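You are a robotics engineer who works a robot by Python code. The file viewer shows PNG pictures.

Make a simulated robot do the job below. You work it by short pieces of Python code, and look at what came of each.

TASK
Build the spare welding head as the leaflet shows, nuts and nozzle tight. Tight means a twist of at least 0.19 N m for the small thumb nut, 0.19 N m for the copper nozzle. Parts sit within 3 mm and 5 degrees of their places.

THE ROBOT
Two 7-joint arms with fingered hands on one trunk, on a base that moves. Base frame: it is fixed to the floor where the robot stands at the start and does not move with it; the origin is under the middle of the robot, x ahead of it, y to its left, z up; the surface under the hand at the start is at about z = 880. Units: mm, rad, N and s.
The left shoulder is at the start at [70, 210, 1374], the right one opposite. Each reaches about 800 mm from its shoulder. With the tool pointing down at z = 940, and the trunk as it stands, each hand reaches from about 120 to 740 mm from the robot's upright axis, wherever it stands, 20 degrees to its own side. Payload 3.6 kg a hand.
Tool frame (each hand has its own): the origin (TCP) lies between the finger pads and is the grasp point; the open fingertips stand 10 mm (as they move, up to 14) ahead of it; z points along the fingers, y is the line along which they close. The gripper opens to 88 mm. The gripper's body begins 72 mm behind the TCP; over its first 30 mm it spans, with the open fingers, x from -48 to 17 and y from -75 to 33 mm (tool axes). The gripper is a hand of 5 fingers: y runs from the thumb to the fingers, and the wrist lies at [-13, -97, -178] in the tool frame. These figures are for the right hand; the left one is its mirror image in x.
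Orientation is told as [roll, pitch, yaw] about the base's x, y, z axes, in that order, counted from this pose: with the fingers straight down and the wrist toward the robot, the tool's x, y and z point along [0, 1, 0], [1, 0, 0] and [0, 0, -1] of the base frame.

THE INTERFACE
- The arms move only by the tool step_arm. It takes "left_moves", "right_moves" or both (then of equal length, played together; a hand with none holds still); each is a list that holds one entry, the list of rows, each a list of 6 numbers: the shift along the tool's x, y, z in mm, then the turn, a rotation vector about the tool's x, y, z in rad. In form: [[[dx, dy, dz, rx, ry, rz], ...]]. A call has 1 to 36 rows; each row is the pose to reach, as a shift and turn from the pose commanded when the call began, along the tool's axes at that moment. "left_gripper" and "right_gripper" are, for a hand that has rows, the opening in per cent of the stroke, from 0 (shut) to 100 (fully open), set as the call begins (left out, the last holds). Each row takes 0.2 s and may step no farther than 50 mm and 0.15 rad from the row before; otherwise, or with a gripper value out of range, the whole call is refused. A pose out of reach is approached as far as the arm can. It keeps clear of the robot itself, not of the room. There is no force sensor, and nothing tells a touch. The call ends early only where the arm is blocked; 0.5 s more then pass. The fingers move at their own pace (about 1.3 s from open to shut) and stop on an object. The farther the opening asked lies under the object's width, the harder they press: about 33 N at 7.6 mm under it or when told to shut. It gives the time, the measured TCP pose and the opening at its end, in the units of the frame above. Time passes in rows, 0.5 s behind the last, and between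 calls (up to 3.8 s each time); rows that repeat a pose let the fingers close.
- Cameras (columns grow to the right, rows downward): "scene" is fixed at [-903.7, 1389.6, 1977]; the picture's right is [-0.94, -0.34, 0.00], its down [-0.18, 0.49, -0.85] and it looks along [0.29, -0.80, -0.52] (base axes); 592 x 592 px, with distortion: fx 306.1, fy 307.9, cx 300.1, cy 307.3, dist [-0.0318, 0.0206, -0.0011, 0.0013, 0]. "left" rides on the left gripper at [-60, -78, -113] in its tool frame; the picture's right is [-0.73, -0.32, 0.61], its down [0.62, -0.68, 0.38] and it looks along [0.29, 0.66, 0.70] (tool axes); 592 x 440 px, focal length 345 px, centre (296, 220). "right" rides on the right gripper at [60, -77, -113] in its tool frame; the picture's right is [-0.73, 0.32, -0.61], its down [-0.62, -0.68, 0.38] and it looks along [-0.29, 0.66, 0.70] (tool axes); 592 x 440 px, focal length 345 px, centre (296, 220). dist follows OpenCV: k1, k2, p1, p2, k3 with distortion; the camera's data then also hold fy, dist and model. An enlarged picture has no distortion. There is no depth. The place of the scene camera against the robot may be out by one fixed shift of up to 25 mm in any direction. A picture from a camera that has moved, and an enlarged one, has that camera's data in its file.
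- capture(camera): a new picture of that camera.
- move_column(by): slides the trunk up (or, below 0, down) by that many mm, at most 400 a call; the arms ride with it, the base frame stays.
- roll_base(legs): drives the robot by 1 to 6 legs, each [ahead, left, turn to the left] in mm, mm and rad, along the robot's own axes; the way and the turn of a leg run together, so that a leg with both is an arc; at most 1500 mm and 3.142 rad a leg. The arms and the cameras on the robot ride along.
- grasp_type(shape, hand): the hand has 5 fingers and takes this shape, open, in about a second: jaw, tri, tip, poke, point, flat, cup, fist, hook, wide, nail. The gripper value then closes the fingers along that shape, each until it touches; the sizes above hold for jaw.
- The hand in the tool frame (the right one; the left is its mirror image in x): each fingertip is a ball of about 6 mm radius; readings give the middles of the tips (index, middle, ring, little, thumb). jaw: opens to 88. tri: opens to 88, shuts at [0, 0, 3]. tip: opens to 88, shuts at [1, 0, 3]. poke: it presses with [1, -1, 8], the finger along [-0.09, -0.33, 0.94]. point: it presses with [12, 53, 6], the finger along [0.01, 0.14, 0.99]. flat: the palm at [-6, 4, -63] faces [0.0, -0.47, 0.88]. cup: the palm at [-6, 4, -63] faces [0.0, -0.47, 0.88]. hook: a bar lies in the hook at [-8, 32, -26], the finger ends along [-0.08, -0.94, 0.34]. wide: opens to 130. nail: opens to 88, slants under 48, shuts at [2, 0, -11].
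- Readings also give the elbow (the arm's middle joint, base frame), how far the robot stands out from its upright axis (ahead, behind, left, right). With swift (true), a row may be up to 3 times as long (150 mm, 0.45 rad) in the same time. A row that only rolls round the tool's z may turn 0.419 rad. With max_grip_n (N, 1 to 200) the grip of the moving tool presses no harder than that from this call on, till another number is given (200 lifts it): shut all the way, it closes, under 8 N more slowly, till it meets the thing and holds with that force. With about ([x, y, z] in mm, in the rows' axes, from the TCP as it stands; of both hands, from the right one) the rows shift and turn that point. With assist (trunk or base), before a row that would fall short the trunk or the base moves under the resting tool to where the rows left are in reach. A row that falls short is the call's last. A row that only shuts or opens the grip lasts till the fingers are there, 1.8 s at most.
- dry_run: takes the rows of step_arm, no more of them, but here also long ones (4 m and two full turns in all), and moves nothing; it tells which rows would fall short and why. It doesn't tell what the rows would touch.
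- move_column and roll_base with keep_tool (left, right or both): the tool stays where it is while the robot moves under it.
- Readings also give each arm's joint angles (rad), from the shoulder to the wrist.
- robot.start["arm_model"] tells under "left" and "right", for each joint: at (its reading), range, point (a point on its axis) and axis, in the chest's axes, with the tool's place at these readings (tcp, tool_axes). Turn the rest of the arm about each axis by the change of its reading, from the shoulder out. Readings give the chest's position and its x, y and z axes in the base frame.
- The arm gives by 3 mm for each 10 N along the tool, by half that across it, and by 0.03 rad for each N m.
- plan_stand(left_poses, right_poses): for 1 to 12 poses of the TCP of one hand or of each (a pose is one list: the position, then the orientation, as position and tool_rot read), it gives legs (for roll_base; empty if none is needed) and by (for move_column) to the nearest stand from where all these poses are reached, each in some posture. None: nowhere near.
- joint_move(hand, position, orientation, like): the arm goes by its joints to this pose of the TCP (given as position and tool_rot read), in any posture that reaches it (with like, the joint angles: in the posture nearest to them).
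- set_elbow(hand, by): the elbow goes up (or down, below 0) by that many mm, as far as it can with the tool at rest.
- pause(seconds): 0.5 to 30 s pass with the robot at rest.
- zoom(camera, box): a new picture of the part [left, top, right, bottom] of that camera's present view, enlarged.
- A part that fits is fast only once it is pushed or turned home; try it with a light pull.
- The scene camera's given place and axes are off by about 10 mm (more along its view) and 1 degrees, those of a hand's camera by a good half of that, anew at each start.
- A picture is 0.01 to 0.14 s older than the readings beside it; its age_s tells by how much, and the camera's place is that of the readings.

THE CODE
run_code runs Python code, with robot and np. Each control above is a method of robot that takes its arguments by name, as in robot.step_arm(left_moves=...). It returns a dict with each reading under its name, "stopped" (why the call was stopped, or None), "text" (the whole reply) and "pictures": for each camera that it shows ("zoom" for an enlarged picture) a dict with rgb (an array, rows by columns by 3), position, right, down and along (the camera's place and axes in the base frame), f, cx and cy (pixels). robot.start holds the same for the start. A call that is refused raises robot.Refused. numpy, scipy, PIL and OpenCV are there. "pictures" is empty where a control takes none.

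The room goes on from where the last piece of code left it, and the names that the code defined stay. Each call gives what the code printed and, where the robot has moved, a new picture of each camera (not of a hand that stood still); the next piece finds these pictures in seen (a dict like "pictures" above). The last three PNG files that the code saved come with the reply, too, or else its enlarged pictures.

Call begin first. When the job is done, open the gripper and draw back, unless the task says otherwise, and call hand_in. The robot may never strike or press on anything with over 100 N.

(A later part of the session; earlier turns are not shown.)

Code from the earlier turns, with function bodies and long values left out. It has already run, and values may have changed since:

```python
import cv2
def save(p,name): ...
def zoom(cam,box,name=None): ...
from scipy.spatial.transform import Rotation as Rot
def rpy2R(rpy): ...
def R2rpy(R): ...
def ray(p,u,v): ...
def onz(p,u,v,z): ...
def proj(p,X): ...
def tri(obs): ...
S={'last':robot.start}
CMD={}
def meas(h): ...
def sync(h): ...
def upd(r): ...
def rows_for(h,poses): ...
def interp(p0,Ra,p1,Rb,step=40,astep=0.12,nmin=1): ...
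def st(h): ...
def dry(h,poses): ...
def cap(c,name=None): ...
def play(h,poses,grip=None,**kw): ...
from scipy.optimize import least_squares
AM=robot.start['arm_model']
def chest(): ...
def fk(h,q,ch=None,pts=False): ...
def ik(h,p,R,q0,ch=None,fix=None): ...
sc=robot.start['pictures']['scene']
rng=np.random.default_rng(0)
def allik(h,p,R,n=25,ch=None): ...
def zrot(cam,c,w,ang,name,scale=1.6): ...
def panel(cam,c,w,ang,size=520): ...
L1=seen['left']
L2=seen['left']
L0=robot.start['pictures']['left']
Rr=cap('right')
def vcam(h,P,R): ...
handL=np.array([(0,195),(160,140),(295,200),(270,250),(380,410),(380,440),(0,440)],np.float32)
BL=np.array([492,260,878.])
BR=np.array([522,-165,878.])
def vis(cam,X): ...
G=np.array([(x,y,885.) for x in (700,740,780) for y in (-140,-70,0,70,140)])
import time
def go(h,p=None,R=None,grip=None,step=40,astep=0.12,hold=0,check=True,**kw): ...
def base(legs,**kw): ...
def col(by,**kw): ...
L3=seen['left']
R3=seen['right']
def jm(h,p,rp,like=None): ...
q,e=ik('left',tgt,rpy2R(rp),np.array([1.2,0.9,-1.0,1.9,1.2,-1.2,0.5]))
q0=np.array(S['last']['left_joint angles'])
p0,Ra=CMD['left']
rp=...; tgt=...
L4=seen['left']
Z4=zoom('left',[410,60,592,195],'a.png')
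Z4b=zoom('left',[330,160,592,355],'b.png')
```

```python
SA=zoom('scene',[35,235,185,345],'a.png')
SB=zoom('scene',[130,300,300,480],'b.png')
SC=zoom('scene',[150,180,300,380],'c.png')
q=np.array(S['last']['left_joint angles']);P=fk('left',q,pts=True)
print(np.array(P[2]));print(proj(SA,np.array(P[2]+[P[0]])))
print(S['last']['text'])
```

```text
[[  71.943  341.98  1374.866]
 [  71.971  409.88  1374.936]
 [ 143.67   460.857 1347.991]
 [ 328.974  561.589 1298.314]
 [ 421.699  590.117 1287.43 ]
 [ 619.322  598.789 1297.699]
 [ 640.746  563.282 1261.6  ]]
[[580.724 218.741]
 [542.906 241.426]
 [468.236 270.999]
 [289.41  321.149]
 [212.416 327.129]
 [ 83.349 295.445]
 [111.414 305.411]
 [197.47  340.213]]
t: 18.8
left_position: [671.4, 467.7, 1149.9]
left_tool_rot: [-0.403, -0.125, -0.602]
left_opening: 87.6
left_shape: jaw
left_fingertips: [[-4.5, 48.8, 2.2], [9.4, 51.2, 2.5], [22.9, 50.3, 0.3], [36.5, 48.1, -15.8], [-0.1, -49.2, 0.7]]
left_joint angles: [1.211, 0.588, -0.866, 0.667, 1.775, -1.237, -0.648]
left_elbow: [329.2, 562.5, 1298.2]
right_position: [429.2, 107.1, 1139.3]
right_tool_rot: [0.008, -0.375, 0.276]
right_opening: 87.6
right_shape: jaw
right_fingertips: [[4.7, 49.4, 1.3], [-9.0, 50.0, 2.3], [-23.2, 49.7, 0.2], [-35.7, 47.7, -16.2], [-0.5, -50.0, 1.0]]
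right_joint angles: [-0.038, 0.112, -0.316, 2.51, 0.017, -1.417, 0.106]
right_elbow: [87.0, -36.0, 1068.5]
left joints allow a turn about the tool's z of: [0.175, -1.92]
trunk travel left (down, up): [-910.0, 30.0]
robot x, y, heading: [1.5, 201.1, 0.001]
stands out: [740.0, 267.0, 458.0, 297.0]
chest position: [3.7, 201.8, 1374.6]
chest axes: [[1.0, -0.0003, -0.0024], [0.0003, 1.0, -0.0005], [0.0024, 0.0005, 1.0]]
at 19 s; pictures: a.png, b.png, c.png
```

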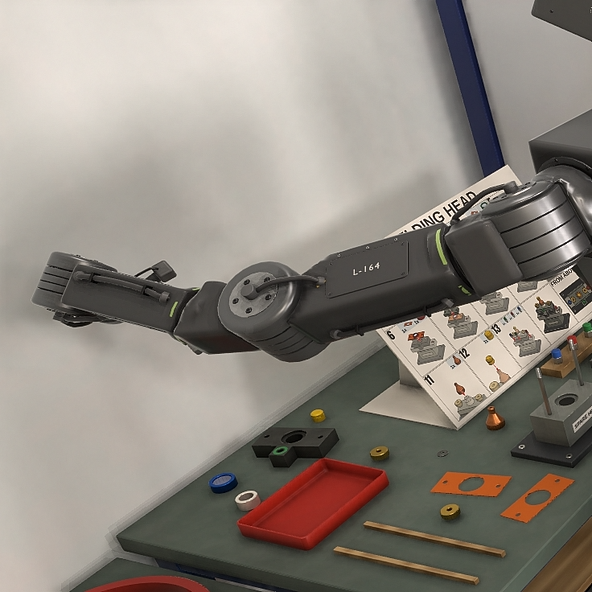

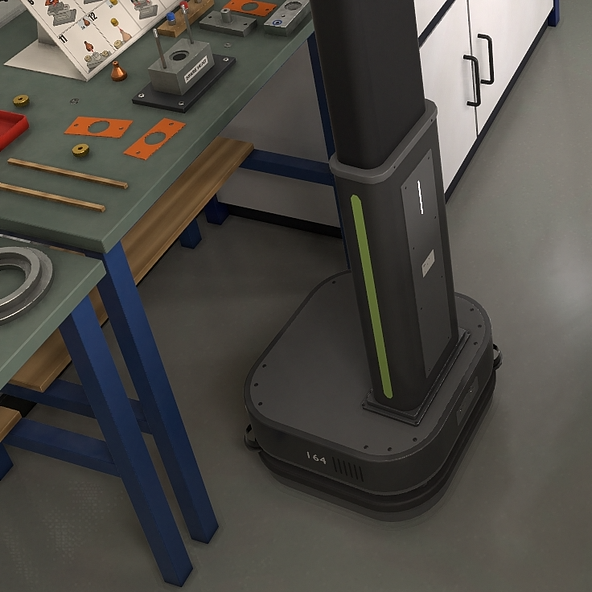

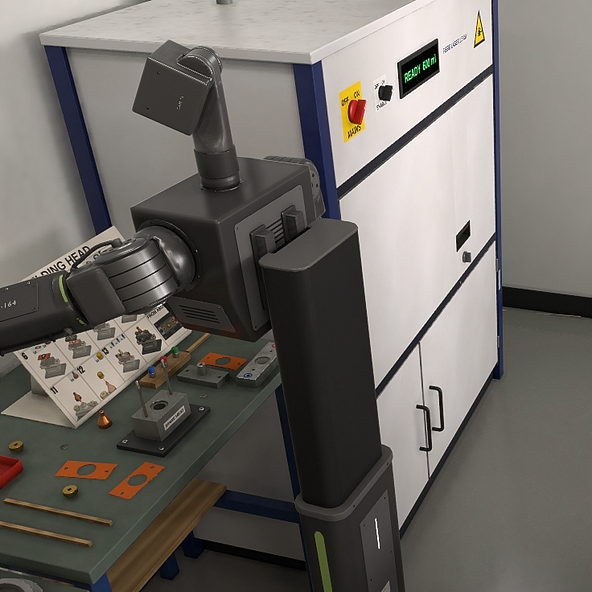

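```python
pts=[(SA,318,412,(730,313,888)),(SA,380,450,(552.6,359.6,886)),(SA,442,453,(469,319,878)),(SA,458,430,(491.6,260.2,877)),(SA,247,295,None),(SA,360,410,(683,271,879))]
pts=[p for p in pts if p[3] is not None]
def corr(p,x):
    Rm=Rot.from_rotvec(x[:3]).as_matrix(); q=dict(p)
    for k in ('right','down','along'): q[k]=Rm@p[k]
    q['position']=p['position']+x[3:]; return q
extra=[(SA,270,314,(329,561.6,1298.3),0.3),(SA,62,283,(619.3,598.8,1297.7),0.3),(SA,527,230,(72,409.9,1375),0.3)]
def f(x):
    e=[]
    for p,u,v,X in pts: e+=list(proj(corr(p,x),np.array(X))-[u,v])
    for p,u,v,X,w in extra: e+=list(w*(proj(corr(p,x),np.array(X))-[u,v]))
    return np.r_[e,x[:3]/0.017*2,x[3:]/18*2]
s=least_squares(f,np.zeros(6));XS=s.x;print(XS,s.fun)
B=corr(SB,XS);C=corr(SC,XS);SCc=corr(sc,XS)
print('bench fl',onz(B,104,242,878),'front',onz(B,310,20,878))
for z in (150,200,250): print('base top corners',z,onz(B,244,392,z),onz(B,335,270,z),onz(B,418,427,z),onz(B,362,408,z),onz(B,470,330,z))
print('leg foot',onz(B,210,542,0),onz(B,195,535,0))
for z in (200,250,300,350): print('shelf',z,onz(B,254,143,z),onz(B,45,385,z))
print('cab skirting',onz(B,228,213,0),onz(B,335,237,0),onz(B,447,205,0))
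for z in (1480,1500,1520,1540,1560): print('cab top',z,onz(C,311,55,z),onz(C,40,33,z))
```

```text
[  0.027  -0.003   0.005 -15.366 -24.557   0.648] [-1.96   1.002 -1.657  2.537  0.054 -0.484  0.469 -0.892  0.828 -1.026  2.448 -1.944  3.414  0.035  0.996 -1.559  3.131 -0.401  0.568 -1.707 -2.729  0.072]
bench fl [156.21  588.306 878.   ] front [210.32  -60.254 878.   ]
base top corners 150 [256.751 330.041 150.   ] [260.761 -41.706 150.   ] [-138.388  278.854  150.   ] [ -4.596 278.433 150.   ] [-131.35    13.285  150.   ]
base top corners 200 [224.583 358.356 200.   ] [228.484  -3.221 200.   ] [-159.746  308.57   200.   ] [-29.614 308.16  200.   ] [-152.9     50.266  200.   ]
base top corners 250 [192.416 386.671 250.   ] [196.207  35.264 250.   ] [-181.103  338.285  250.   ] [-54.632 337.887 250.   ] [-174.45    87.246  250.   ]
leg foot [199.226 570.238   0.   ] [237.623 568.562  -0.   ]
shelf 200 [ 697.771 -337.672  200.   ] [634.684 487.25  200.   ]
shelf 250 [ 652.294 -289.78   250.   ] [590.982 511.94  250.   ]
shelf 300 [ 606.817 -241.888  300.   ] [547.279 536.63  300.   ]
shelf 350 [ 561.34  -193.995  350.   ] [503.577 561.32  350.   ]
cab skirting [ 762.228 -242.318    0.   ] [ 423.202 -262.65     0.   ] [ 188.585 -480.708    0.   ]
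cab top 1480 [ 280.324 -476.022 1480.   ] [1074.489 -470.989 1480.   ]
cab top 1500 [ 232.122 -402.031 1500.   ] [ 994.37  -397.201 1500.   ]
cab top 1520 [ 183.919 -328.04  1520.   ] [ 914.251 -323.412 1520.   ]
cab top 1540 [ 135.717 -254.05  1540.   ] [ 834.132 -249.624 1540.   ]
cab top 1560 [  87.515 -180.059 1560.   ] [ 754.013 -175.836 1560.   ]
at 19 s; pictures: none, as the robot has not moved
```

```python
def boxsdf(X,c,Rm,hs):
    q=np.abs((X-c)@Rm)-hs
    return np.linalg.norm(np.maximum(q,0),axis=-1)+np.minimum(q.max(-1),0)
ENV={}
def setleaf(BL,BR,TL):
    e1=BR-BL;e2=TL-BL;n=np.cross(e1,e2);n/=np.linalg.norm(n)
    u=e1/np.linalg.norm(e1);v=np.cross(n,u)
    ENV['leaf']=(BL+e1/2+e2/2,np.c_[u,v,n],np.array([np.linalg.norm(e1)/2,np.linalg.norm(e2)/2,4]))
setleaf(BL,BR,np.array([646,270,1138.]))
RZ=lambda a:Rot.from_euler('z',a).as_matrix()
ENV['wall']=(np.array([818+500,106+34,1000.]),RZ(0.068),np.array([501,3000,2000.]))
ENV['cab']=(np.array([540,-760,770.]),RZ(0.068),np.array([400,490,770.]))
ENV['head']=(np.array([323,186,935.]),RZ(0.068),np.array([25,42,60.]))
ENV['table']=(np.array([490,215,858.]),RZ(0.068),np.array([305,390,20.]))
def handsph(h):
    s=[(5,49,2,8),(-23,50,0,8),(-36,48,-16,8),(0,-50,1,8),(5,50,-35,12),(-36,45,-45,12),(0,-48,-40,14),(0,20,-70,18),(-30,20,-70,18),(-15,-20,-85,32),(-15,-50,-90,30),(60,-77,-113,24),(35,-70,-125,14),(-13,-65,-135,38),(-13,-97,-178,50)]
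    s=np.array(s,float)
    if h=='left': s[:,0]*=-1
    return s
def spheres(h,q,ch=None):
    p,R,P=fk(h,q,ch,True); s=handsph(h)
    C=[p+s[:,:3]@R.T];r=[s[:,3]]
    for A,B,ra,rb in ((P[5],P[4],42,42),(P[4],P[3],42,62),(P[3],P[1],60,60)):
        t=np.linspace(0,1,6)[:,None]; C.append(A+(B-A)*t); r.append(ra+(rb-ra)*t[:,0])
    return np.vstack(C),np.concatenate(r)
def clear(h,q,ch=None,skip=()):
    C,r=spheres(h,q,ch); out={}
    for k,(c,Rm,hs) in ENV.items():
        if k in skip: continue
        d=boxsdf(C,c,Rm,hs)-r; out[k]=(round(float(d.min())),int(d.argmin()))
    return out
def pathclear(h,p,R,skip=()):
    if np.shape(R)==(3,): R=rpy2R(R)
    q=np.array(S['last'][h+'_joint angles']);m={}
    for pp,RR in interp(*CMD[h],np.array(p,float),R,30,0.15):
        q,e=ik(h,pp,RR,q)
        for k,v in clear(h,q,skip=skip).items():
            if k not in m or v[0]<m[k][0]: m[k]=v
    return m
def shot(h):
    p=cap(h); P,R=meas(h); p['tcp']=P;p['R']=R; return p
def safego(h,p,rp,mind=25,skip=(),**kw):
    m=pathclear(h,p,rp,skip)
    if min(v[0] for v in m.values())<mind: raise RuntimeError('clearance '+str(m))
    return go(h,p,rp,**kw)
CAL={'left':[],'right':[]}
safego('left',[520,480,1150],[-0.2,-0.1,-0.5]); CAL['left'].append(shot('left'))
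base([[-100,0,0]])
for p,rp in (([420,330,1150],[0,-0.1,-0.6]),([450,300,1100],[0,-0.3,-0.3]),([440,260,1080],[0.2,-0.2,-0.7]),([450,320,1060],[-0.3,-0.3,-0.9]),([430,280,1120],[-0.3,-0.1,0.0]),([420,260,1100],[0.1,-0.4,0.2])):
    try:
        safego('left',p,rp); CAL['left'].append(shot('left')); st('left')
    except RuntimeError as e: print(str(e)[:250])
def mosaic(ps,n=3,s=0.6):
    ims=[cv2.resize(p['rgb'] if isinstance(p,dict) else p,None,fx=s,fy=s,interpolation=cv2.INTER_AREA) for p in ps]
    while len(ims)%n: ims.append(ims[0]*0)
    return np.vstack([np.hstack(ims[i:i+n]) for i in range(0,len(ims),n)])
save(mosaic(CAL['left']),'a.png')
```

```text
base [-102.1, 200.0, 0.001] [-95.3, 203.3, 1374.9]
left t 23.6 pos [ 416.2  329.2 1150.5] rpy [0.006, -0.104, -0.598] open 87.6 err [-3.8 -0.8  0.5] q [0.951, 0.883, -1.011, 2.051, 0.929, -1.108, 0.464]
left t 25.6 pos [ 448.   300.9 1099.7] rpy [0.003, -0.302, -0.306] open 87.6 err [-2.   0.9 -0.3] q [0.754, 0.731, -1.038, 2.011, 0.314, -1.072, 0.89]
left t 27.0 pos [ 437.8  260.4 1080.5] rpy [0.203, -0.199, -0.705] open 87.6 err [-2.2  0.4  0.5] q [0.876, 0.665, -1.192, 1.932, 0.468, -0.997, 0.525]
left t 28.6 pos [ 448.6  321.4 1060.4] rpy [-0.293, -0.297, -0.903] open 87.6 err [-1.4  1.4  0.4] q [0.88, 0.805, -1.126, 1.494, 1.885, -0.709, -0.639]
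left t 30.8 pos [ 426.3  280.7 1119.5] rpy [-0.297, -0.105, 0.001] open 87.6 err [-3.7  0.7 -0.5] q [0.956, 0.75, -1.18, 2.047, 0.539, -1.194, 1.339]
left t 32.5 pos [ 418.3  260.4 1100.9] rpy [0.102, -0.4, 0.198] open 87.6 err [-1.7  0.4  0.9] q [1.929, 0.016, -2.471, 1.983, 0.728, -1.408, 2.482]
at 32 s; pictures: scene, right, left, a.png
```

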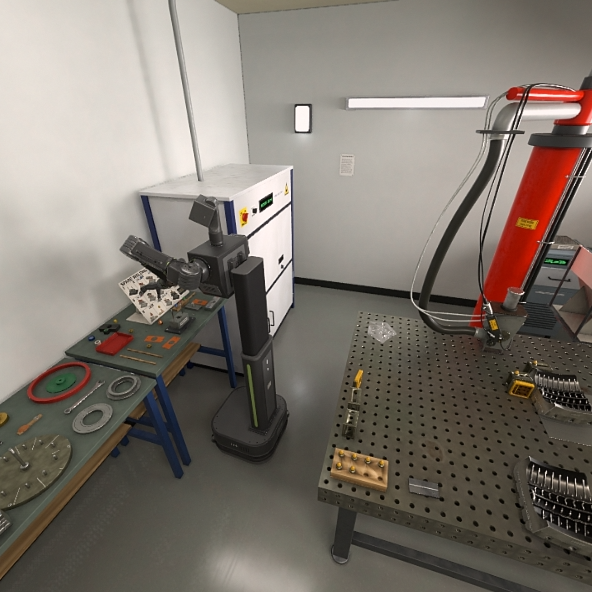

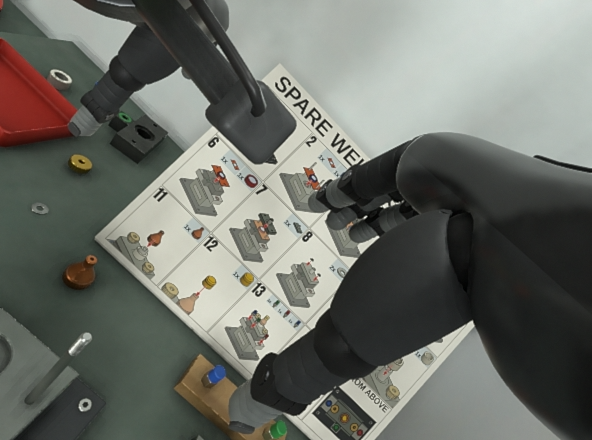

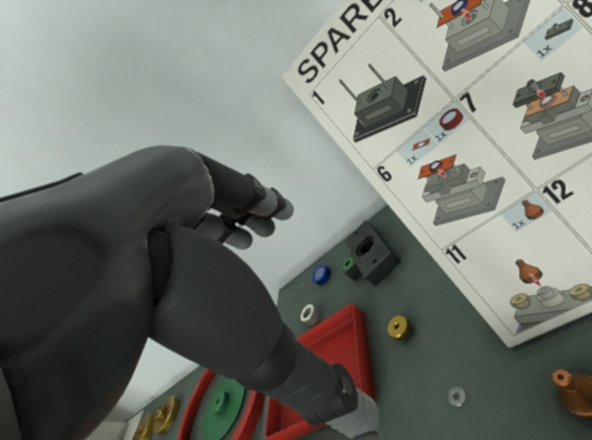

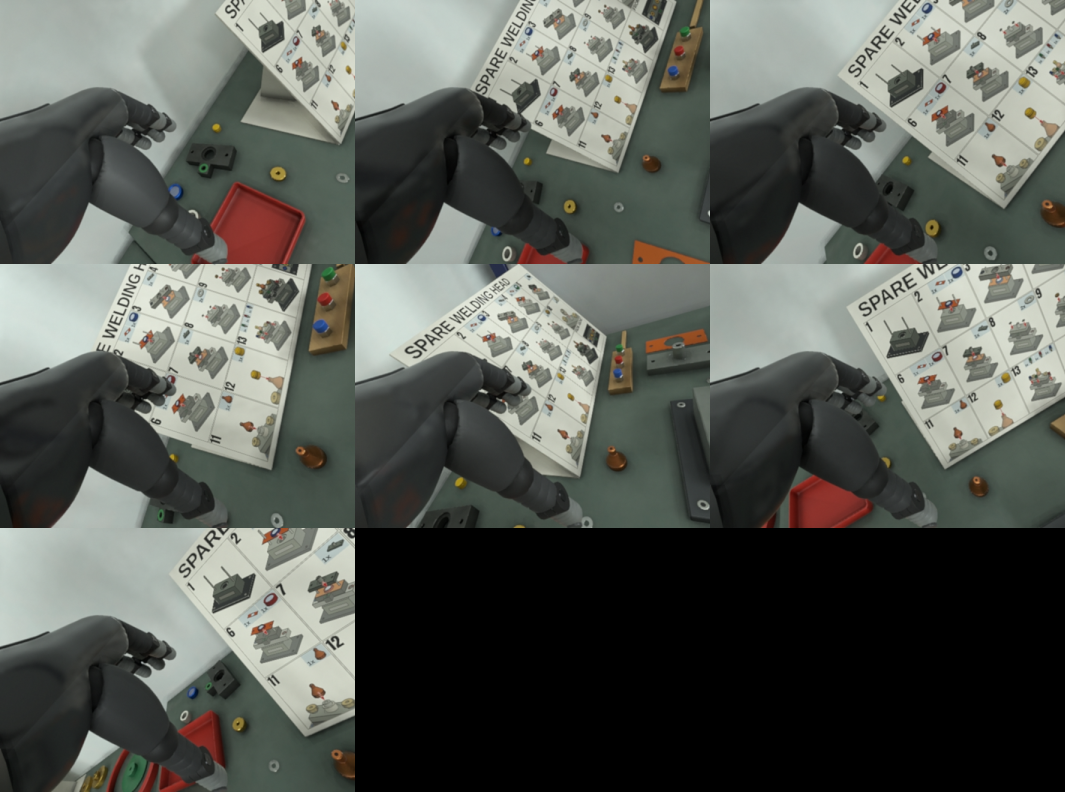

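```python
sync('left');sync('right')
safego('left',[400,480,1130],[0,-0.1,-0.5]); CAL['left'].append(shot('left')); st('left')
sync('right')
CAL['right'].append(shot('right'))
for p,rp in (([420,60,1120],[0,-0.3,0.3]),([440,20,1080],[0,-0.3,0.7]),([430,0,1100],[0.3,-0.2,0.9]),([430,60,1070],[-0.2,-0.2,0.3]),([440,20,1090],[0.1,-0.4,0.0]),([430,-30,1060],[0.3,-0.1,-0.2]),([450,-20,1100],[0.3,-0.3,0.5])):
    try:
        safego('right',p,rp); CAL['right'].append(shot('right')); st('right')
    except RuntimeError as e: print(str(e)[:250])
save(mosaic(CAL['right']),'a.png')
```

```text
left t 34.5 pos [ 398.9  481.1 1129.5] rpy [-0.002, -0.102, -0.503] open 87.6 err [-1.1  1.1 -0.5] q [2.189, 1.203, -2.58, 2.023, 1.208, -0.386, 0.503]
right t 35.7 pos [ 419.9   60.7 1120.2] rpy [0.0, -0.299, 0.302] open 87.6 err [-0.1  0.7  0.2] q [0.239, 0.353, -0.269, 2.166, 0.319, -1.318, 0.19]
right t 37.0 pos [ 441.    20.9 1080.7] rpy [0.004, -0.303, 0.702] open 87.6 err [1.  0.9 0.7] q [0.278, 0.572, -0.225, 1.868, 0.97, -1.058, -0.349]
STOPPED: stopped in row 4 (right hand): the arm was blocked; the commanded pose is now the measured one
!! ['stopped in row 4 (right hand): the arm was blocked; the commanded pose is now the measured one']
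move short/stopped ['stopped in row 4 (right hand): the arm was blocked; the commanded pose is now the measured one']stopped in row 4 (right hand): the arm was blocked; the commanded pose is now the measured one
right t 40.6 pos [ 431.2   59.8 1070. ] rpy [-0.201, -0.203, 0.289] open 87.6 err [ 1.2 -0.2  0. ] q [0.367, 0.499, -0.597, 2.037, 0.124, -1.306, 0.419]
right t 41.8 pos [ 440.9   20.4 1088.9] rpy [0.099, -0.405, -0.009] open 87.6 err [ 0.9  0.4 -1.1] q [0.176, 0.524, -0.367, 2.098, 0.089, -1.073, 0.653]
right t 43.2 pos [ 430.2  -30.2 1059.6] rpy [0.301, -0.104, -0.211] open 87.6 err [ 0.2 -0.2 -0.4] q [0.171, 0.569, -0.211, 1.993, 0.414, -1.204, 0.723]
right t 45.2 pos [ 450.4  -21.9 1100.1] rpy [0.297, -0.31, 0.492] open 87.6 err [ 0.4 -1.9  0.1] q [0.346, 0.766, -0.269, 1.742, 1.306, -0.946, -0.204]
at 45 s; pictures: scene, right, left, a.png
```

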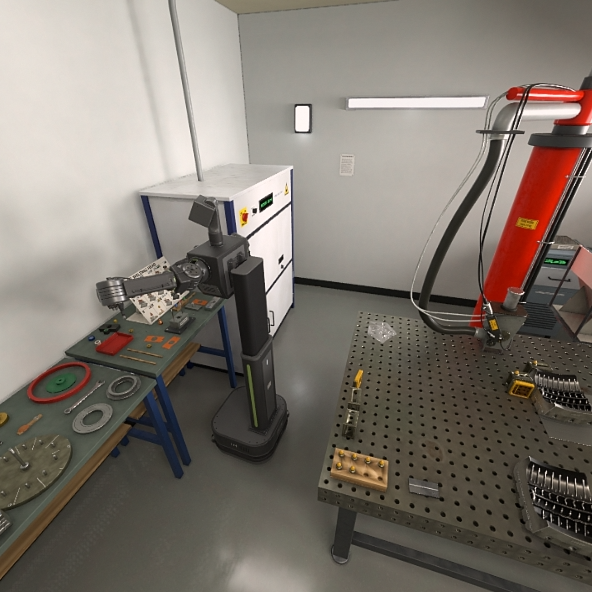

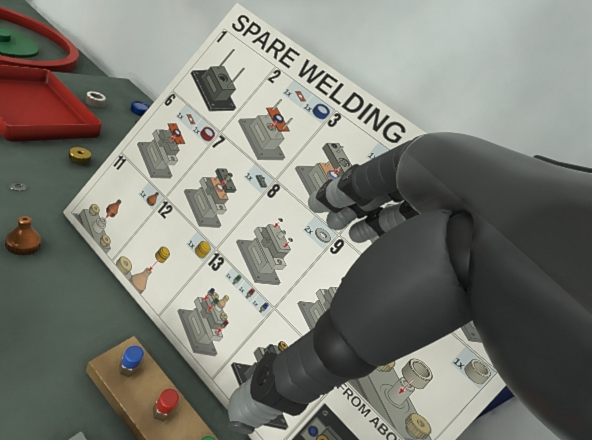

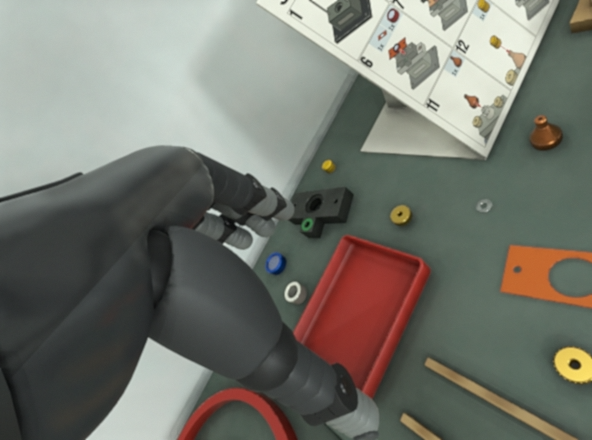

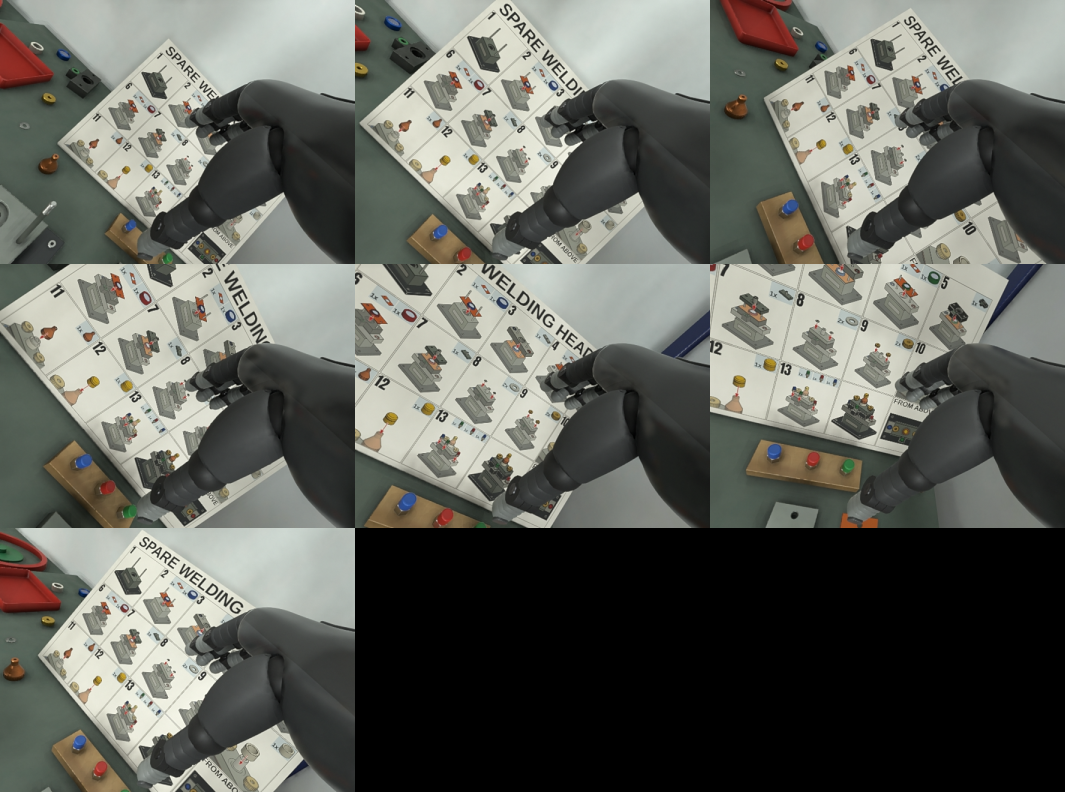

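```python
q=np.array([0.278, 0.572, -0.225, 1.868, 0.97, -1.058, -0.349])
print(np.array(fk('right',q,pts=True)[2]),clear('right',q))
for q2 in (0.6,0.7,0.8,0.9):
    qq,e=ik('right',np.array([430,0,1100.]),rpy2R([0.3,-0.2,0.9]),q,fix=(1,q2));print(qq,e,fk('right',qq,pts=True)[2][3:6],clear('right',qq))
q=np.array(S['last']['right_joint angles']);print(np.array(fk('right',q,pts=True)[2]),clear('right',q))
SD=zoom('scene',[180,190,300,340],'a.png')
```

```text
[[ -28.599   57.548 1374.972]
 [ -28.555  -10.352 1374.885]
 [  -7.33   -59.995 1300.395]
 [  70.356 -170.514 1130.881]
 [ 165.263 -152.516 1145.178]
 [ 335.692  -85.643 1220.697]
 [ 369.807  -56.524 1188.793]] {'leaf': (115, 1), 'wall': (322, 2), 'cab': (71, 26), 'head': (172, 3), 'table': (178, 3)}
[ 0.511  0.6   -0.238  1.553  1.417 -1.399 -0.557] 1.769446653217951e-05 [array([ 121.803, -177.478, 1164.09 ]), array([ 218.824, -176.849, 1175.15 ]), array([ 401.044, -140.372, 1243.609])] {'leaf': (126, 2), 'wall': (322, 5), 'cab': (58, 26), 'head': (179, 0), 'table': (203, 3)}
[ 0.551  0.7   -0.374  1.553  1.521 -1.289 -0.546] 2.194808073410295e-05 [array([ 120.881, -199.454, 1182.835]), array([ 218.131, -193.396, 1189.273]), array([ 401.045, -140.372, 1243.609])] {'leaf': (126, 2), 'wall': (322, 5), 'cab': (36, 26), 'head': (179, 0), 'table': (203, 3)}
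[ 0.618  0.8   -0.539  1.553  1.635 -1.173 -0.546] 3.078743935206623e-05 [array([ 121.816, -219.66 , 1205.91 ]), array([ 218.837, -208.609, 1206.657]), array([ 401.044, -140.372, 1243.609])] {'leaf': (126, 2), 'wall': (322, 5), 'cab': (16, 26), 'head': (179, 0), 'table': (203, 3)}
[ 0.732  0.9   -0.759  1.553  1.772 -1.042 -0.566] 5.1463445062292994e-05 [array([ 125.196, -237.897, 1235.036]), array([ 221.384, -222.337, 1228.597]), array([ 401.043, -140.371, 1243.609])] {'leaf': (126, 2), 'wall': (322, 5), 'cab': (-3, 26), 'head': (179, 0), 'table': (203, 3)}
[[ -28.599   57.548 1374.972]
 [ -28.555  -10.352 1374.885]
 [  -6.046  -73.994 1312.382]
 [  74.599 -217.075 1170.928]
 [ 171.577 -207.417 1177.068]
 [ 352.525 -146.656 1229.861]
 [ 385.631 -114.34  1200.042]] {'leaf': (114, 1), 'wall': (313, 2), 'cab': (26, 26), 'head': (210, 3), 'table': (199, 3)}
at 45 s; pictures: a.png
```

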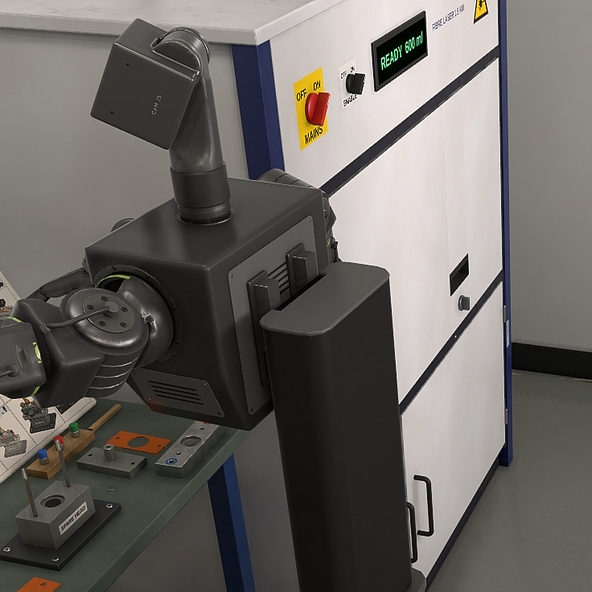

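```python
go('right',[400,60,1090],[0,-0.25,0.2]); st('right'); print(S['last']['right_elbow']); CAL['right'].append(shot('right'))
handR=np.array([(592,150),(430,125),(305,195),(325,260),(220,410),(220,440),(592,440)],np.int32)
# rectify every view onto the leaflet plane, then match
LO=np.array([492,260,878.]);LU=(BR-BL)/np.linalg.norm(BR-BL);LV=np.array([646,270,1138.])-BL;LV-=LU*(LV@LU);LV/=np.linalg.norm(LV)
SCL=2.0
def rect(p,h):
    W,H=int(440*SCL),int(320*SCL)
    uu,vv=np.meshgrid(np.arange(W),np.arange(H))
    X=LO+(uu[...,None]/SCL-8)*LU+((H-vv[...,None])/SCL-8)*LV
    uv=proj(p,X).astype(np.float32)
    g=cv2.cvtColor(p['rgb'],cv2.COLOR_RGB2GRAY)
    m=np.full(g.shape,255,np.uint8); cv2.fillPoly(m,[handR if h=='right' else handL.astype(np.int32)],0); m=cv2.erode(m,np.ones((11,11),np.uint8),borderValue=0)
    return cv2.remap(g,uv[...,0]-.5,uv[...,1]-.5,cv2.INTER_CUBIC),cv2.remap(m,uv[...,0],uv[...,1],cv2.INTER_NEAREST),uv
VW=[(h,p)+rect(p,h) for h in ('right','left') for p in CAL[h]]
sift=cv2.SIFT_create()
F=[sift.detectAndCompute(v[2],v[3]) for v in VW]
# homographies to a common reference (view 1), chained through best neighbours
Hs={1:np.eye(3)}
bf=cv2.BFMatcher()
def hom(i,j):
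    m=[x for x,y in bf.knnMatch(F[i][1],F[j][1],k=2) if x.distance<0.8*y.distance]
    A=np.float32([F[i][0][x.queryIdx].pt for x in m]);Bb=np.float32([F[j][0][x.trainIdx].pt for x in m])
    k=np.linalg.norm(A-Bb,axis=1)<60
    if k.sum()<10: return None,0
    H,inl=cv2.findHomography(A[k],Bb[k],cv2.RANSAC,2.0); return H,int(inl.sum())
for i in range(len(VW)):
    if i==1: continue
    H,n=hom(i,1); print(i,n,end='; ')
    if n>=12: Hs[i]=H
```

```text
right t 47.0 pos [ 400.6   61.3 1087.6] rpy [0.0, -0.255, 0.191] open 87.6 err [ 0.6  1.3 -2.4] q [0.244, 0.531, -0.476, 2.19, 0.201, -1.288, 0.531]
[59.9, -152.5, 1119.8]
0 439; 2 549; 3 411; 4 347; 5 189; 6 685; 7 708; 8 83; 9 211; 10 291; 11 220; 12 123; 13 259; 14 193; 15 69;
at 47 s; pictures: scene, right
```

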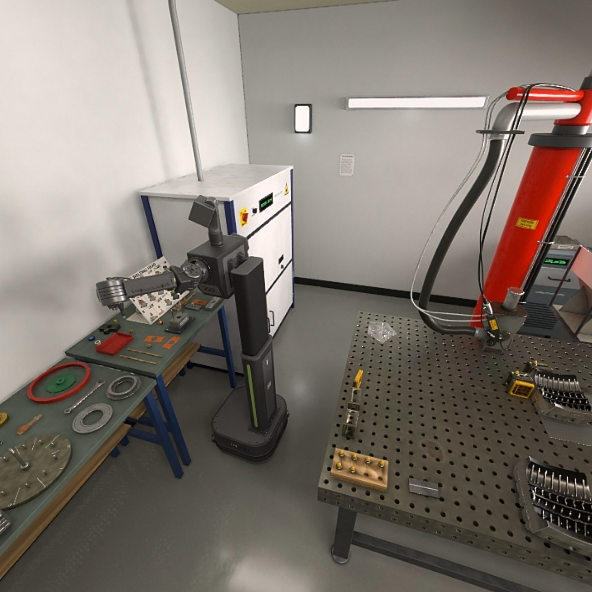

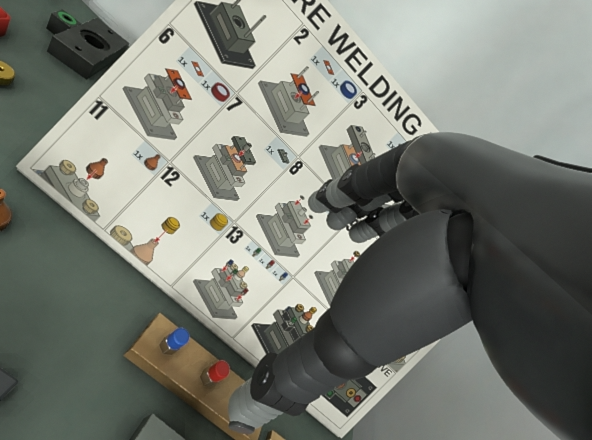

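```python
Hh,Ww=VW[0][2].shape
def normimg(g,m):
    g=g.astype(np.float32);mm=(m>0).astype(np.float32)
    bg=cv2.GaussianBlur(g*mm,(0,0),25)/(cv2.GaussianBlur(mm,(0,0),25)+1e-3)
    return np.clip(g/(bg+1)*150,0,255)
WI={i:(cv2.warpPerspective(normimg(VW[i][2],VW[i][3]),Hs[i],(Ww,Hh),flags=cv2.INTER_CUBIC),cv2.warpPerspective(VW[i][3],Hs[i],(Ww,Hh),flags=cv2.INTER_NEAREST)) for i in Hs}
num=sum(WI[i][0]*(WI[i][1]>0) for i in WI if VW[i][0]=='right');den=sum((WI[i][1]>0).astype(float) for i in WI if VW[i][0]=='right')
ref=np.clip(num/(den+1e-6),0,255).astype(np.uint8)
mk=np.zeros_like(ref);mk[45:-45,45:-45]=255; mk[cv2.erode((den>0).astype(np.uint8),np.ones((31,31),np.uint8))==0]=0
cs=cv2.goodFeaturesToTrack(cv2.GaussianBlur(ref,(0,0),1.5),150,0.03,25,mask=mk,blockSize=9)
OBS=[]
for i in WI:
    im=np.clip(WI[i][0],0,255).astype(np.uint8); mm=cv2.erode(WI[i][1],np.ones((33,33),np.uint8))
    for j,c in enumerate(cs[:,0].astype(int)):
        x,y=c
        if not mm[y,x]: continue
        T=cv2.GaussianBlur(ref,(0,0),1.0)[y-13:y+14,x-13:x+14]; Wn=im[y-18:y+19,x-18:x+19]
        sc_=cv2.matchTemplate(Wn,T,cv2.TM_CCOEFF_NORMED); _,mx,_,(a_,b_)=cv2.minMaxLoc(sc_)
        if mx<0.9 or min(a_,b_)<1 or max(a_,b_)>9: continue
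        dx=0.5*(sc_[b_,a_-1]-sc_[b_,a_+1])/(sc_[b_,a_-1]-2*mx+sc_[b_,a_+1]);dy=0.5*(sc_[b_-1,a_]-sc_[b_+1,a_])/(sc_[b_-1,a_]-2*mx+sc_[b_+1,a_])
        pt=np.linalg.inv(Hs[i])@[x+a_-5+dx,y+b_-5+dy,1];pt=pt[:2]/pt[2]
        X=LO+(pt[0]/SCL-8)*LU+((Hh-pt[1])/SCL-8)*LV
        OBS.append((i,j,*proj(VW[i][1],X)))
OBS=np.array(OBS);print(len(OBS),np.bincount(OBS[:,0].astype(int)))
def camR(p):
    M=np.c_[p['right'],p['down'],p['along']];U,_,Vt=np.linalg.svd(M);return U@Vt
nv=len(VW);npnt=len(cs);vi=OBS[:,0].astype(int);pj=OBS[:,1].astype(int)
CR=np.array([camR(v[1]) for v in VW]);CP=np.array([v[1]['position'] for v in VW]);hi=np.array([0 if v[0]=='right' else 1 for v in VW]);TP=np.array([v[1]['tcp'] for v in VW])
LN=np.cross(LU,LV)
def unpack(x): return x[:12].reshape(2,6),x[12:15],x[15:17],x[17:17+6*nv].reshape(nv,6),x[17+6*nv:].reshape(npnt,2)
def ba(x):
    ex,pl,fs,dv,P2=unpack(x)
    X=LO+P2[:,:1]*LU+P2[:,1:]*LV+(pl[0]+pl[1]*P2[:,:1]+pl[2]*P2[:,1:])*LN
    Rc=CR@Rot.from_rotvec(ex[hi,:3]).as_matrix(); Pc=CP+np.einsum('nij,nj->ni',CR,ex[hi,3:])
    D=Rot.from_rotvec(dv[:,:3]).as_matrix(); Rc=D@Rc; Pc=TP+np.einsum('nij,nj->ni',D,Pc-TP)+dv[:,3:]
    Y=np.einsum('nji,nj->ni',Rc[vi],X[pj]-Pc[vi]); f_=344.9*(1+fs[hi[vi]])
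    e=np.c_[296+f_*Y[:,0]/Y[:,2],220+f_*Y[:,1]/Y[:,2]]-OBS[:,2:]
    return np.r_[e.ravel()/0.2,(dv[:,:3]/0.0015).ravel(),(dv[:,3:]/0.4).ravel(),fs/0.002,(ex[:,:3]/0.02).ravel(),(ex[:,3:]/8).ravel(),(P2-P20).ravel()/100]
P20=np.c_[cs[:,0,0]/SCL-8,(Hh-cs[:,0,1])/SCL-8].astype(float)
x0=np.r_[np.zeros(17+6*nv),P20.ravel()]
s=least_squares(ba,x0,x_scale='jac',max_nfev=12)
s=least_squares(ba,s.x,x_scale='jac',loss='soft_l1',max_nfev=10)
ex,pl,fs,dv,P2=unpack(s.x);print('ex',ex,'pl',pl,'fs',fs);print('rms px',np.sqrt(np.mean((s.fun[:2*len(OBS)]*0.2)**2)));print(np.c_[dv[:,:3]*1000,dv[:,3:]].round(2))
cov=np.linalg.inv(s.jac.T@s.jac);print(np.sqrt(np.diag(cov))[:17])
```

```text
1232 [ 62  84  69  75  89  82  90  80  46 116  76 102 101  85  45  30]
ex [[-0.    -0.002  0.002 -0.55   0.065  0.166]
 [-0.    -0.002 -0.    -2.988 -2.207 -1.787]] pl [3.732 0.    0.01 ] fs [-0.  0.]
rms px 0.07215865110582215
[[-0.33  0.09  0.27 -0.89  0.07 -0.14]
 [ 0.51  0.3  -0.08  0.17 -1.05  0.34]
 [-0.41  2.68 -0.7  -0.47 -0.43 -0.39]
 [-1.01  0.83  0.86 -0.44  0.14  0.03]
 [ 0.37 -0.41 -0.07  0.1  -0.11 -0.82]
 [-0.27 -0.49 -0.48  0.62 -0.21  0.06]
 [-0.42 -0.69 -0.49  0.77  0.24  0.09]
 [ 0.58 -0.9   0.32  0.13  0.72  0.22]
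 [ 0.12  0.75 -1.7  -0.53 -0.51  0.41]
 [ 1.26 -0.6   1.55  0.12  0.36 -0.21]
 [ 1.31  0.22 -0.11  0.63  0.19  0.47]
 [-1.22 -0.33 -1.5  -0.97  0.1   0.68]
 [-1.17  0.41  0.94 -0.7   0.16 -0.48]
 [-0.64 -0.31 -1.2   0.35 -0.33 -0.41]
 [-0.53  0.12  0.71 -0.11  0.23 -0.01]
 [ 0.46 -0.13  0.5   0.54 -0.11  0.  ]]
[0.002 0.002 0.001 0.769 0.694 0.873 0.002 0.002 0.001 0.707 0.706 0.831 0.581 0.002 0.001 0.001 0.001]
at 47 s; pictures: none, as the robot has not moved
```

```python
EX={'right':ex[0].copy(),'left':ex[1].copy()}
def fix(p,h):
    if p.get('fixed'): return p
    q=dict(p);M=camR(p);q['position']=p['position']+M@EX[h][3:];M=M@Rot.from_rotvec(EX[h][:3]).as_matrix()
    q['right'],q['down'],q['along']=M.T;q['fixed']=True;q['hand']=h;return q
def shot(h,name=None):
    p=fix(cap(h,name),h); P,R=meas(h); p['tcp']=P;p['R']=R; return p
def zs(h,box,name=None):
    p=fix(zoom(h,box,name),h); P,R=meas(h); p['tcp']=P;p['R']=R; return p
def zat(h,X,w=100,name=None,p=None):
    if p is None: p=vcam(h,*meas(h)); p=fix(p,h)
    c=proj(p,np.array(X,float)) if len(X)==3 else np.array(X); hh=w*440/592
    l=int(min(max(c[0]-w/2,0),592-w)); t=int(min(max(c[1]-hh/2,0),440-hh))
    return zs(h,[l,t,l+w,t+round(hh)],name)
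def onplane(p,u,v,A,n):
    o,d=ray(p,u,v); return o+d*((A-o)@n)/(d@n)
LA=LO+pl[0]*LN; LNn=np.cross(LU+pl[1]*LN,LV+pl[2]*LN);LNn/=np.linalg.norm(LNn)
cr=[fix(p,'right') for p in CAL['right']];cl=[fix(p,'left') for p in CAL['left']]
TLn=onplane(cr[6],238,3,LA,LNn);BLn=onplane(cr[6],64,212,LA,LNn)
Rr=fix(Rr,'right')
print('TL',TLn,'BL',BLn,'TR',onplane(Rr,356,165,LA,LNn),'BR',onplane(Rr,194,425,LA,LNn),'n',LNn)
L4=fix(L4,'left');Z4=fix(Z4,'left');Z4b=fix(Z4b,'left');L3=fix(L3,'left');L2=fix(L2,'left');L1=fix(L1,'left');L0=fix(L0,'left');R3=fix(R3,'right')
print('washer',tri([(L0,507,287),(L2,580,265),(L1,381,274),(cl[-1],484,206),(cr[6],17,187)]))
print('foot corner',tri([(Z4b,279,272),(L3,457,96),(cl[-1],361,151),(L2,370,264)]))
print('bench back-left corner',tri([(L3,303,266),(L0,258,258),(R3,18,30)]))
for z in (878,880):
    print(z,'back edge',onz(Z4,181,101,z),onz(Z4,0,432,z),onz(Z4b,218,0,z),onz(Z4b,0,398,z))
    print('green',onz(Z4,257,133,z+10),'red',onz(Z4,179,279,z+10),'gusset',onz(Z4b,345,163,z+2),onz(Z4,376,201,z+2),'foot',onz(Z4,387,112,z+2))
save(mosaic([CAL['left'][4],CAL['right'][5]],2,1),'a.png')
```

```text
TL [ 642.317  270.52  1145.389] BL [491.89  260.869 885.357] TR [ 666.388  -80.384 1144.235] BR [ 521.245 -157.389  885.122] n [-0.863 -0.061  0.502]
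washer (array([470.327, 318.257, 880.284]), array([0.92, 0.29, 1.92, 0.57, 2.63]))
foot corner (array([685.915, 274.146, 881.196]), array([0.49, 0.83, 0.69, 0.42]))
bench back-left corner (array([761.265, 627.546, 881.649]), array([1.93, 2.56, 1.08]))
878 back edge [ 826.537 -155.402  878.   ] [802.034 145.979 878.   ] [811.253  64.355 878.   ] [782.733 408.623 878.   ]
green [ 768.944 -107.788  888.   ] red [761.919  26.763 888.   ] gusset [681.228 188.609 880.   ] [698.743 -63.732 880.   ] foot [ 715.468 -146.935  880.   ]
880 back edge [ 825.34  -152.003  880.   ] [800.962 147.846 880.   ] [810.134  66.637 880.   ] [781.759 409.154 880.   ]
green [ 768.016 -104.549  890.   ] red [761.029  29.301 890.   ] gusset [680.768 190.267 882.   ] [698.193 -60.784 882.   ] foot [ 714.832 -143.562  882.   ]
at 47 s; pictures: a.png
```

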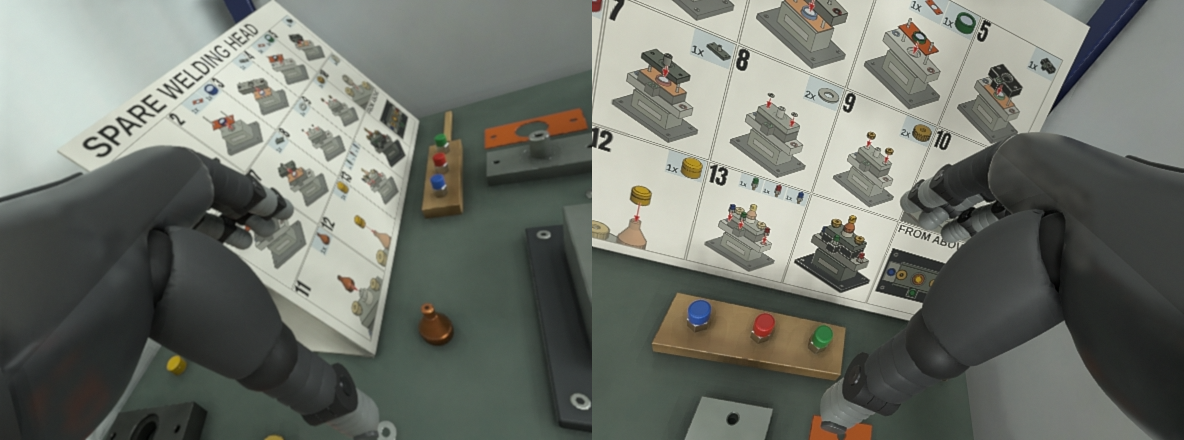

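```python
TH=0.0703;RB=RZ(TH)
def B2W(u,v,z): return RB@np.array([u,v,z],float)
def W2B(p): return RB.T@np.array(p,float)
setleaf(np.array([493.6,261,884.]),np.array([523,-157.4,884.]),np.array([644,270.6,1144.4]))
ENV['wall']=(B2W(822+500,0,1000),RB,np.array([500,3000,2000.]))
ENV['table']=(B2W(505,180,860),RB,np.array([308,390,20.]))
for nme,v in (('gus1',142),('gus2',-110)):
    A=B2W(692,v,882);Bt=B2W(625,v,1075);e=(Bt-A);Ln=np.linalg.norm(e);e/=Ln;w=RB[:,1];n=np.cross(w,e); n*=np.sign(-n[0])
    ENV[nme]=((A+Bt)/2+n*30,np.c_[e,w,n],np.array([Ln/2,2,30]))
print(W2B(ENV['cab'][0]))
GREEN=np.array([768,-104.5,886.]);RED=np.array([761,29.3,886.])
def chpose(b): # b = x,y,heading,dz
    return np.array([b[0],b[1],1375+b[3]]),RZ(b[2])
def baseclear(b):
    Rm=RZ(b[2]);c=np.array([b[0],b[1],0])
    colp=np.array([[-40,90,0],[-40,-90,0],[-65,115,0],[-65,-115,0],[-150,115,0],[-150,-115,0]])@Rm.T+c
    d1=195-(colp@RB)[:,0]
    cor=(np.array([[147,147,0],[147,-147,0],[-147,147,0],[-147,-147,0]])@Rm.T+c)@RB
    # legs as boxes in bench frame
    tt=np.linspace(0,1,5)[:,None];ed=np.vstack([cor[i]+(cor[j]-cor[i])*tt for i,j in ((0,1),(0,2),(1,3),(2,3))])
    d2=boxsdf(ed,np.array([500,570,0]),np.eye(3),np.array([300,25,500]))-120
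    d3=boxsdf(ed,np.array([500,-190,0]),np.eye(3),np.array([300,25,500]))-120
    d4=boxsdf(ed,np.array([500,-500,0]),np.eye(3),np.array([380,230,500]))-120
    return np.r_[d1,d2.min(),d3.min(),d4.min(),540-120-cor[:,0].max()]
def handsph(h):
    s=[(5,24,2,8),(-23,24,0,8),(-36,24,-16,8),(0,-24,1,8),(5,40,-35,12),(-36,35,-45,12),(0,-38,-40,14),(0,20,-70,18),(-30,20,-70,18),(-15,-20,-85,32),(-15,-50,-90,30),(60,-77,-113,24),(35,-70,-125,14),(-13,-65,-135,38),(-13,-97,-178,50)]
    s=np.array(s,float)
    if h=='left': s[:,0]*=-1
    return s
def alld(h,q,ch):
    C,r=spheres(h,q,ch); out=[]
    for k,(c,Rm,hs) in ENV.items():
        d=boxsdf(C,c,Rm,hs)-r
        if k=='table': d=d[4:]
        out.append(d)
    return np.concatenate(out)
from scipy.optimize import minimize
def search(h,T,n,tilt=0.2,tmax=60):
    rg=np.array(AM[h]['range']);out=[];t0=time.time()
    for it in range(n):
        if time.time()-t0>tmax: break
        b=np.array([rng.uniform(80,180),rng.uniform(140,240),rng.uniform(-0.7,0.7),rng.uniform(-200,20)])
        yaw=rng.uniform(-2,2)
        q,e=ik(h,T,rpy2R([0,0,yaw]),rng.uniform(rg[:,0],rg[:,1]),chpose(b))
        sc=np.array([100,100,1,100.])
        def res(x):
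            b=x[:4]*sc;q=x[4:];p,R=fk(h,q,chpose(b))
            d=alld(h,q,chpose(b))
            return np.r_[(p-T)*3,max(0,abs(R[2,0])-tilt)*1000,max(0,abs(R[2,1])-0.06)*1000,max(0,R[2,2])*1000,np.maximum(0,35-d),np.maximum(0,35-baseclear(b))*2]
        lo=np.r_[-1,0,-1.6,-3,rg[:,0]+0.08];hi_=np.r_[3,4,1.6,0.25,rg[:,1]-0.08]
        s=least_squares(res,np.clip(np.r_[b/sc,q],lo+1e-3,hi_-1e-3),bounds=(lo,hi_),max_nfev=40)
        b=s.x[:4]*sc;q=s.x[4:];p,R=fk(h,q,chpose(b))
        out.append((round(s.cost),round(alld(h,q,chpose(b)).min()),round(np.linalg.norm(p-T),1),b.round(2),q.round(2),R2rpy(R).round(2),round(baseclear(b).min()),clear(h,q,chpose(b),skip=('table','head'))))
    return sorted(out,key=lambda o:o[0])
RES={}
for h in ('left','right'):
    for nme,T in (('green',GREEN),('red',RED)):
        RES[h,nme]=search(h,T,25,tmax=20);print(h,nme,len(RES[h,nme]))
        for o in RES[h,nme][:3]: print('  ',o)
```

```text
[ 485.282 -796.054  770.   ]
left green 22
   (1555, 1, np.float64(5.1), array([  69.24,  110.72,   -1.2 , -130.03]), array([-1.07,  2.08, -0.1 ,  1.26, -2.54, -0.46, -2.19]), array([ 0.2 ,  0.06, -1.73]), 28, {'leaf': (1, 18), 'wall': (18, 14), 'cab': (95, 5), 'gus1': (158, 19), 'gus2': (30, 11)})
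   (1555, 1, np.float64(5.1), array([  69.23,  110.78,   -1.2 , -130.11]), array([-1.07,  2.08, -0.1 ,  1.26,  0.6 ,  0.46,  0.95]), array([ 0.2 ,  0.06, -1.73]), 28, {'leaf': (1, 18), 'wall': (18, 14), 'cab': (95, 5), 'gus1': (158, 19), 'gus2': (30, 11)})
   (2229, 0, np.float64(7.7), array([  84.93,  119.75,   -1.1 , -156.48]), array([-1.07,  2.02,  0.26,  1.36,  2.78, -0.33, -1.34]), array([ 0.19,  0.07, -1.64]), 22, {'leaf': (0, 18), 'wall': (24, 14), 'cab': (97, 5), 'gus1': (119, 23), 'gus2': (23, 11)})
left red 14
   (161, 25, np.float64(3.2), array([ 116.58,  215.87,   -0.64, -299.98]), array([ 1.24,  0.85, -1.1 ,  1.45,  1.43, -1.06, -0.48]), array([ 0.2 , -0.03, -1.56]), 35, {'leaf': (35, 22), 'wall': (25, 2), 'cab': (232, 4), 'gus1': (35, 18), 'gus2': (65, 4)})
   (161, 25, np.float64(3.2), array([ 116.79,  216.1 ,   -0.64, -300.  ]), array([ 1.24,  0.85, -1.11,  1.45,  1.43, -1.06, -0.48]), array([ 0.2 , -0.03, -1.56]), 35, {'leaf': (35, 22), 'wall': (25, 2), 'cab': (232, 4), 'gus1': (35, 18), 'gus2': (65, 4)})
   (864, 10, np.float64(3.9), array([  90.57,  133.04,   -0.96, -122.63]), array([-1.07,  2.19, -0.08,  1.45,  0.78,  0.4 ,  0.69]), array([ 0.2 ,  0.06, -1.68]), 30, {'leaf': (10, 18), 'wall': (21, 14), 'cab': (229, 5), 'gus1': (63, 11), 'gus2': (61, 4)})
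right green 11
   (1555, 6, np.float64(6.2), array([149.79, 158.52,   0.55, -98.48]), array([1.67, 0.64, 2.49, 1.18, 1.33, 1.26, 0.16]), array([-0.16,  0.07,  1.77]), 28, {'leaf': (6, 18), 'wall': (20, 14), 'cab': (17, 14), 'gus1': (231, 26), 'gus2': (46, 4)})
   (1604, 4, np.float64(3.4), array([124.64, 178.9 ,   0.73, -65.15]), array([-0.54,  1.26,  0.1 ,  0.98, -0.83,  1.  ,  1.08]), array([-0.2 ,  0.06,  1.63]), 35, {'leaf': (4, 18), 'wall': (25, 2), 'cab': (15, 14), 'gus1': (249, 4), 'gus2': (50, 4)})
   (2279, 6, np.float64(6.7), array([ 131.65,  254.44,    0.04, -150.06]), array([ 1.48,  0.89, -2.13,  0.92,  2.77, -0.62, -0.99]), array([ 0.2 , -0.06,  0.45]), 36, {'leaf': (6, 16), 'wall': (11, 5), 'cab': (12, 14), 'gus1': (273, 11), 'gus2': (22, 11)})
right red 13
   (1467, 5, np.float64(4.1), array([ 107.8 ,  189.94,    0.91, -100.04]), array([-1.07,  2.27, -0.37,  1.6 , -1.48,  0.61, -0.87]), array([-0.2 ,  0.06, -0.98]), 32, {'leaf': (6, 17), 'wall': (5, 11), 'cab': (224, 5), 'gus1': (79, 14), 'gus2': (65, 2)})
   (1815, 2, np.float64(5.3), array([128.89, 178.92,   0.73,  24.81]), array([ 1.31,  0.9 , -2.48,  1.2 , -1.81,  0.96, -0.85]), array([-0.2 ,  0.06, -1.01]), 31, {'leaf': (5, 17), 'wall': (2, 11), 'cab': (222, 26), 'gus1': (80, 14), 'gus2': (66, 2)})
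   (4602, -31, np.float64(0.7), array([ 96.19, 126.46,   0.27,  18.92]), array([ 0.89, -0.29,  1.26,  0.48, -2.02, -0.81,  1.71]), array([ 0.12, -0.06, -1.06]), 35, {'leaf': (-31, 17), 'wall': (31, 11), 'cab': (170, 32), 'gus1': (42, 17), 'gus2': (57, 5)})
at 47 s; pictures: none, as the robot has not moved
```

```python
def samp(p,X,h):
    uv=proj(p,X).astype(np.float32); g=cv2.GaussianBlur(cv2.cvtColor(p['rgb'],cv2.COLOR_RGB2GRAY).astype(np.float32),(0,0),1.0)
    m=np.full(g.shape,255,np.uint8); cv2.fillPoly(m,[handR if h=='right' else handL.astype(np.int32)],0); m=cv2.erode(m,np.ones((15,15),np.uint8),borderValue=0)
    ok=cv2.remap(m,uv[...,0],uv[...,1],cv2.INTER_NEAREST)>0
    return cv2.remap(g,uv[...,0]-.5,uv[...,1]-.5,cv2.INTER_LINEAR),ok
vv,zz=np.meshgrid(np.arange(420,-100,-2.),np.arange(1250,890,-2.))
def wallimg(p,u,h='left'):
    X=np.stack([np.full_like(vv,u),vv,zz],-1)@RB.T
    g,ok=samp(p,X,h)
    o=p['position'];A=ENV['leaf'][0];n=ENV['leaf'][1][:,2]
    t=((A-o)@n)/((X-o)@n);Y=(o+(X-o)*t[...,None]-A)@ENV['leaf'][1]
    ok&=~((abs(Y[...,0])<225)&(abs(Y[...,1])<170))
    return g,ok
views=[L4,L3,cl[-1],cl[0],L2,L0]
def hp(g,ok):
    m=ok.astype(np.float32);f=lambda s:cv2.GaussianBlur(g*m,(0,0),s)/(cv2.GaussianBlur(m,(0,0),s)+1e-4)
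    return (f(2)-f(8))/f(8).clip(1),cv2.erode(ok.astype(np.uint8),np.ones((17,17),np.uint8),borderValue=0)>0
for u in range(805,870,6):
    W=[hp(*wallimg(p,u)) for p in views];sc_=[]
    for j in (1,2,3,4):
        m=W[0][1]&W[j][1]; sc_.append(np.corrcoef(W[0][0][m],W[j][0][m])[0,1] if m.sum()>300 else 0)
    print(u,np.round(sc_,3))
save(np.hstack([(np.clip((g-100)*2.2,0,255)*ok).astype(np.uint8) for g,ok in [wallimg(p,825) for p in views[:4]]]),'a.png')
# cabinet post: show saved views
save(np.hstack([cv2.resize(cr[5]['rgb'][0:150,440:592],None,fx=3,fy=3),cv2.resize(Rr['rgb'][50:200,440:592],None,fx=3,fy=3),cv2.resize(L4['rgb'][0:150,440:592],None,fx=3,fy=3)]),'b.png')
```

```text
805 [0.136 0.005 0.164 0.565]
811 [0.475 0.327 0.469 0.655]
817 [0.725 0.545 0.714 0.696]
823 [0.807 0.784 0.842 0.708]
829 [0.84  0.827 0.849 0.699]
835 [0.816 0.757 0.78  0.659]
841 [0.757 0.617 0.676 0.601]
847 [0.674 0.441 0.551 0.555]
853 [0.559 0.267 0.425 0.517]
859 [0.437 0.113 0.303 0.487]
865 [ 0.294 -0.007  0.194  0.468]
at 47 s; pictures: a.png, b.png
```

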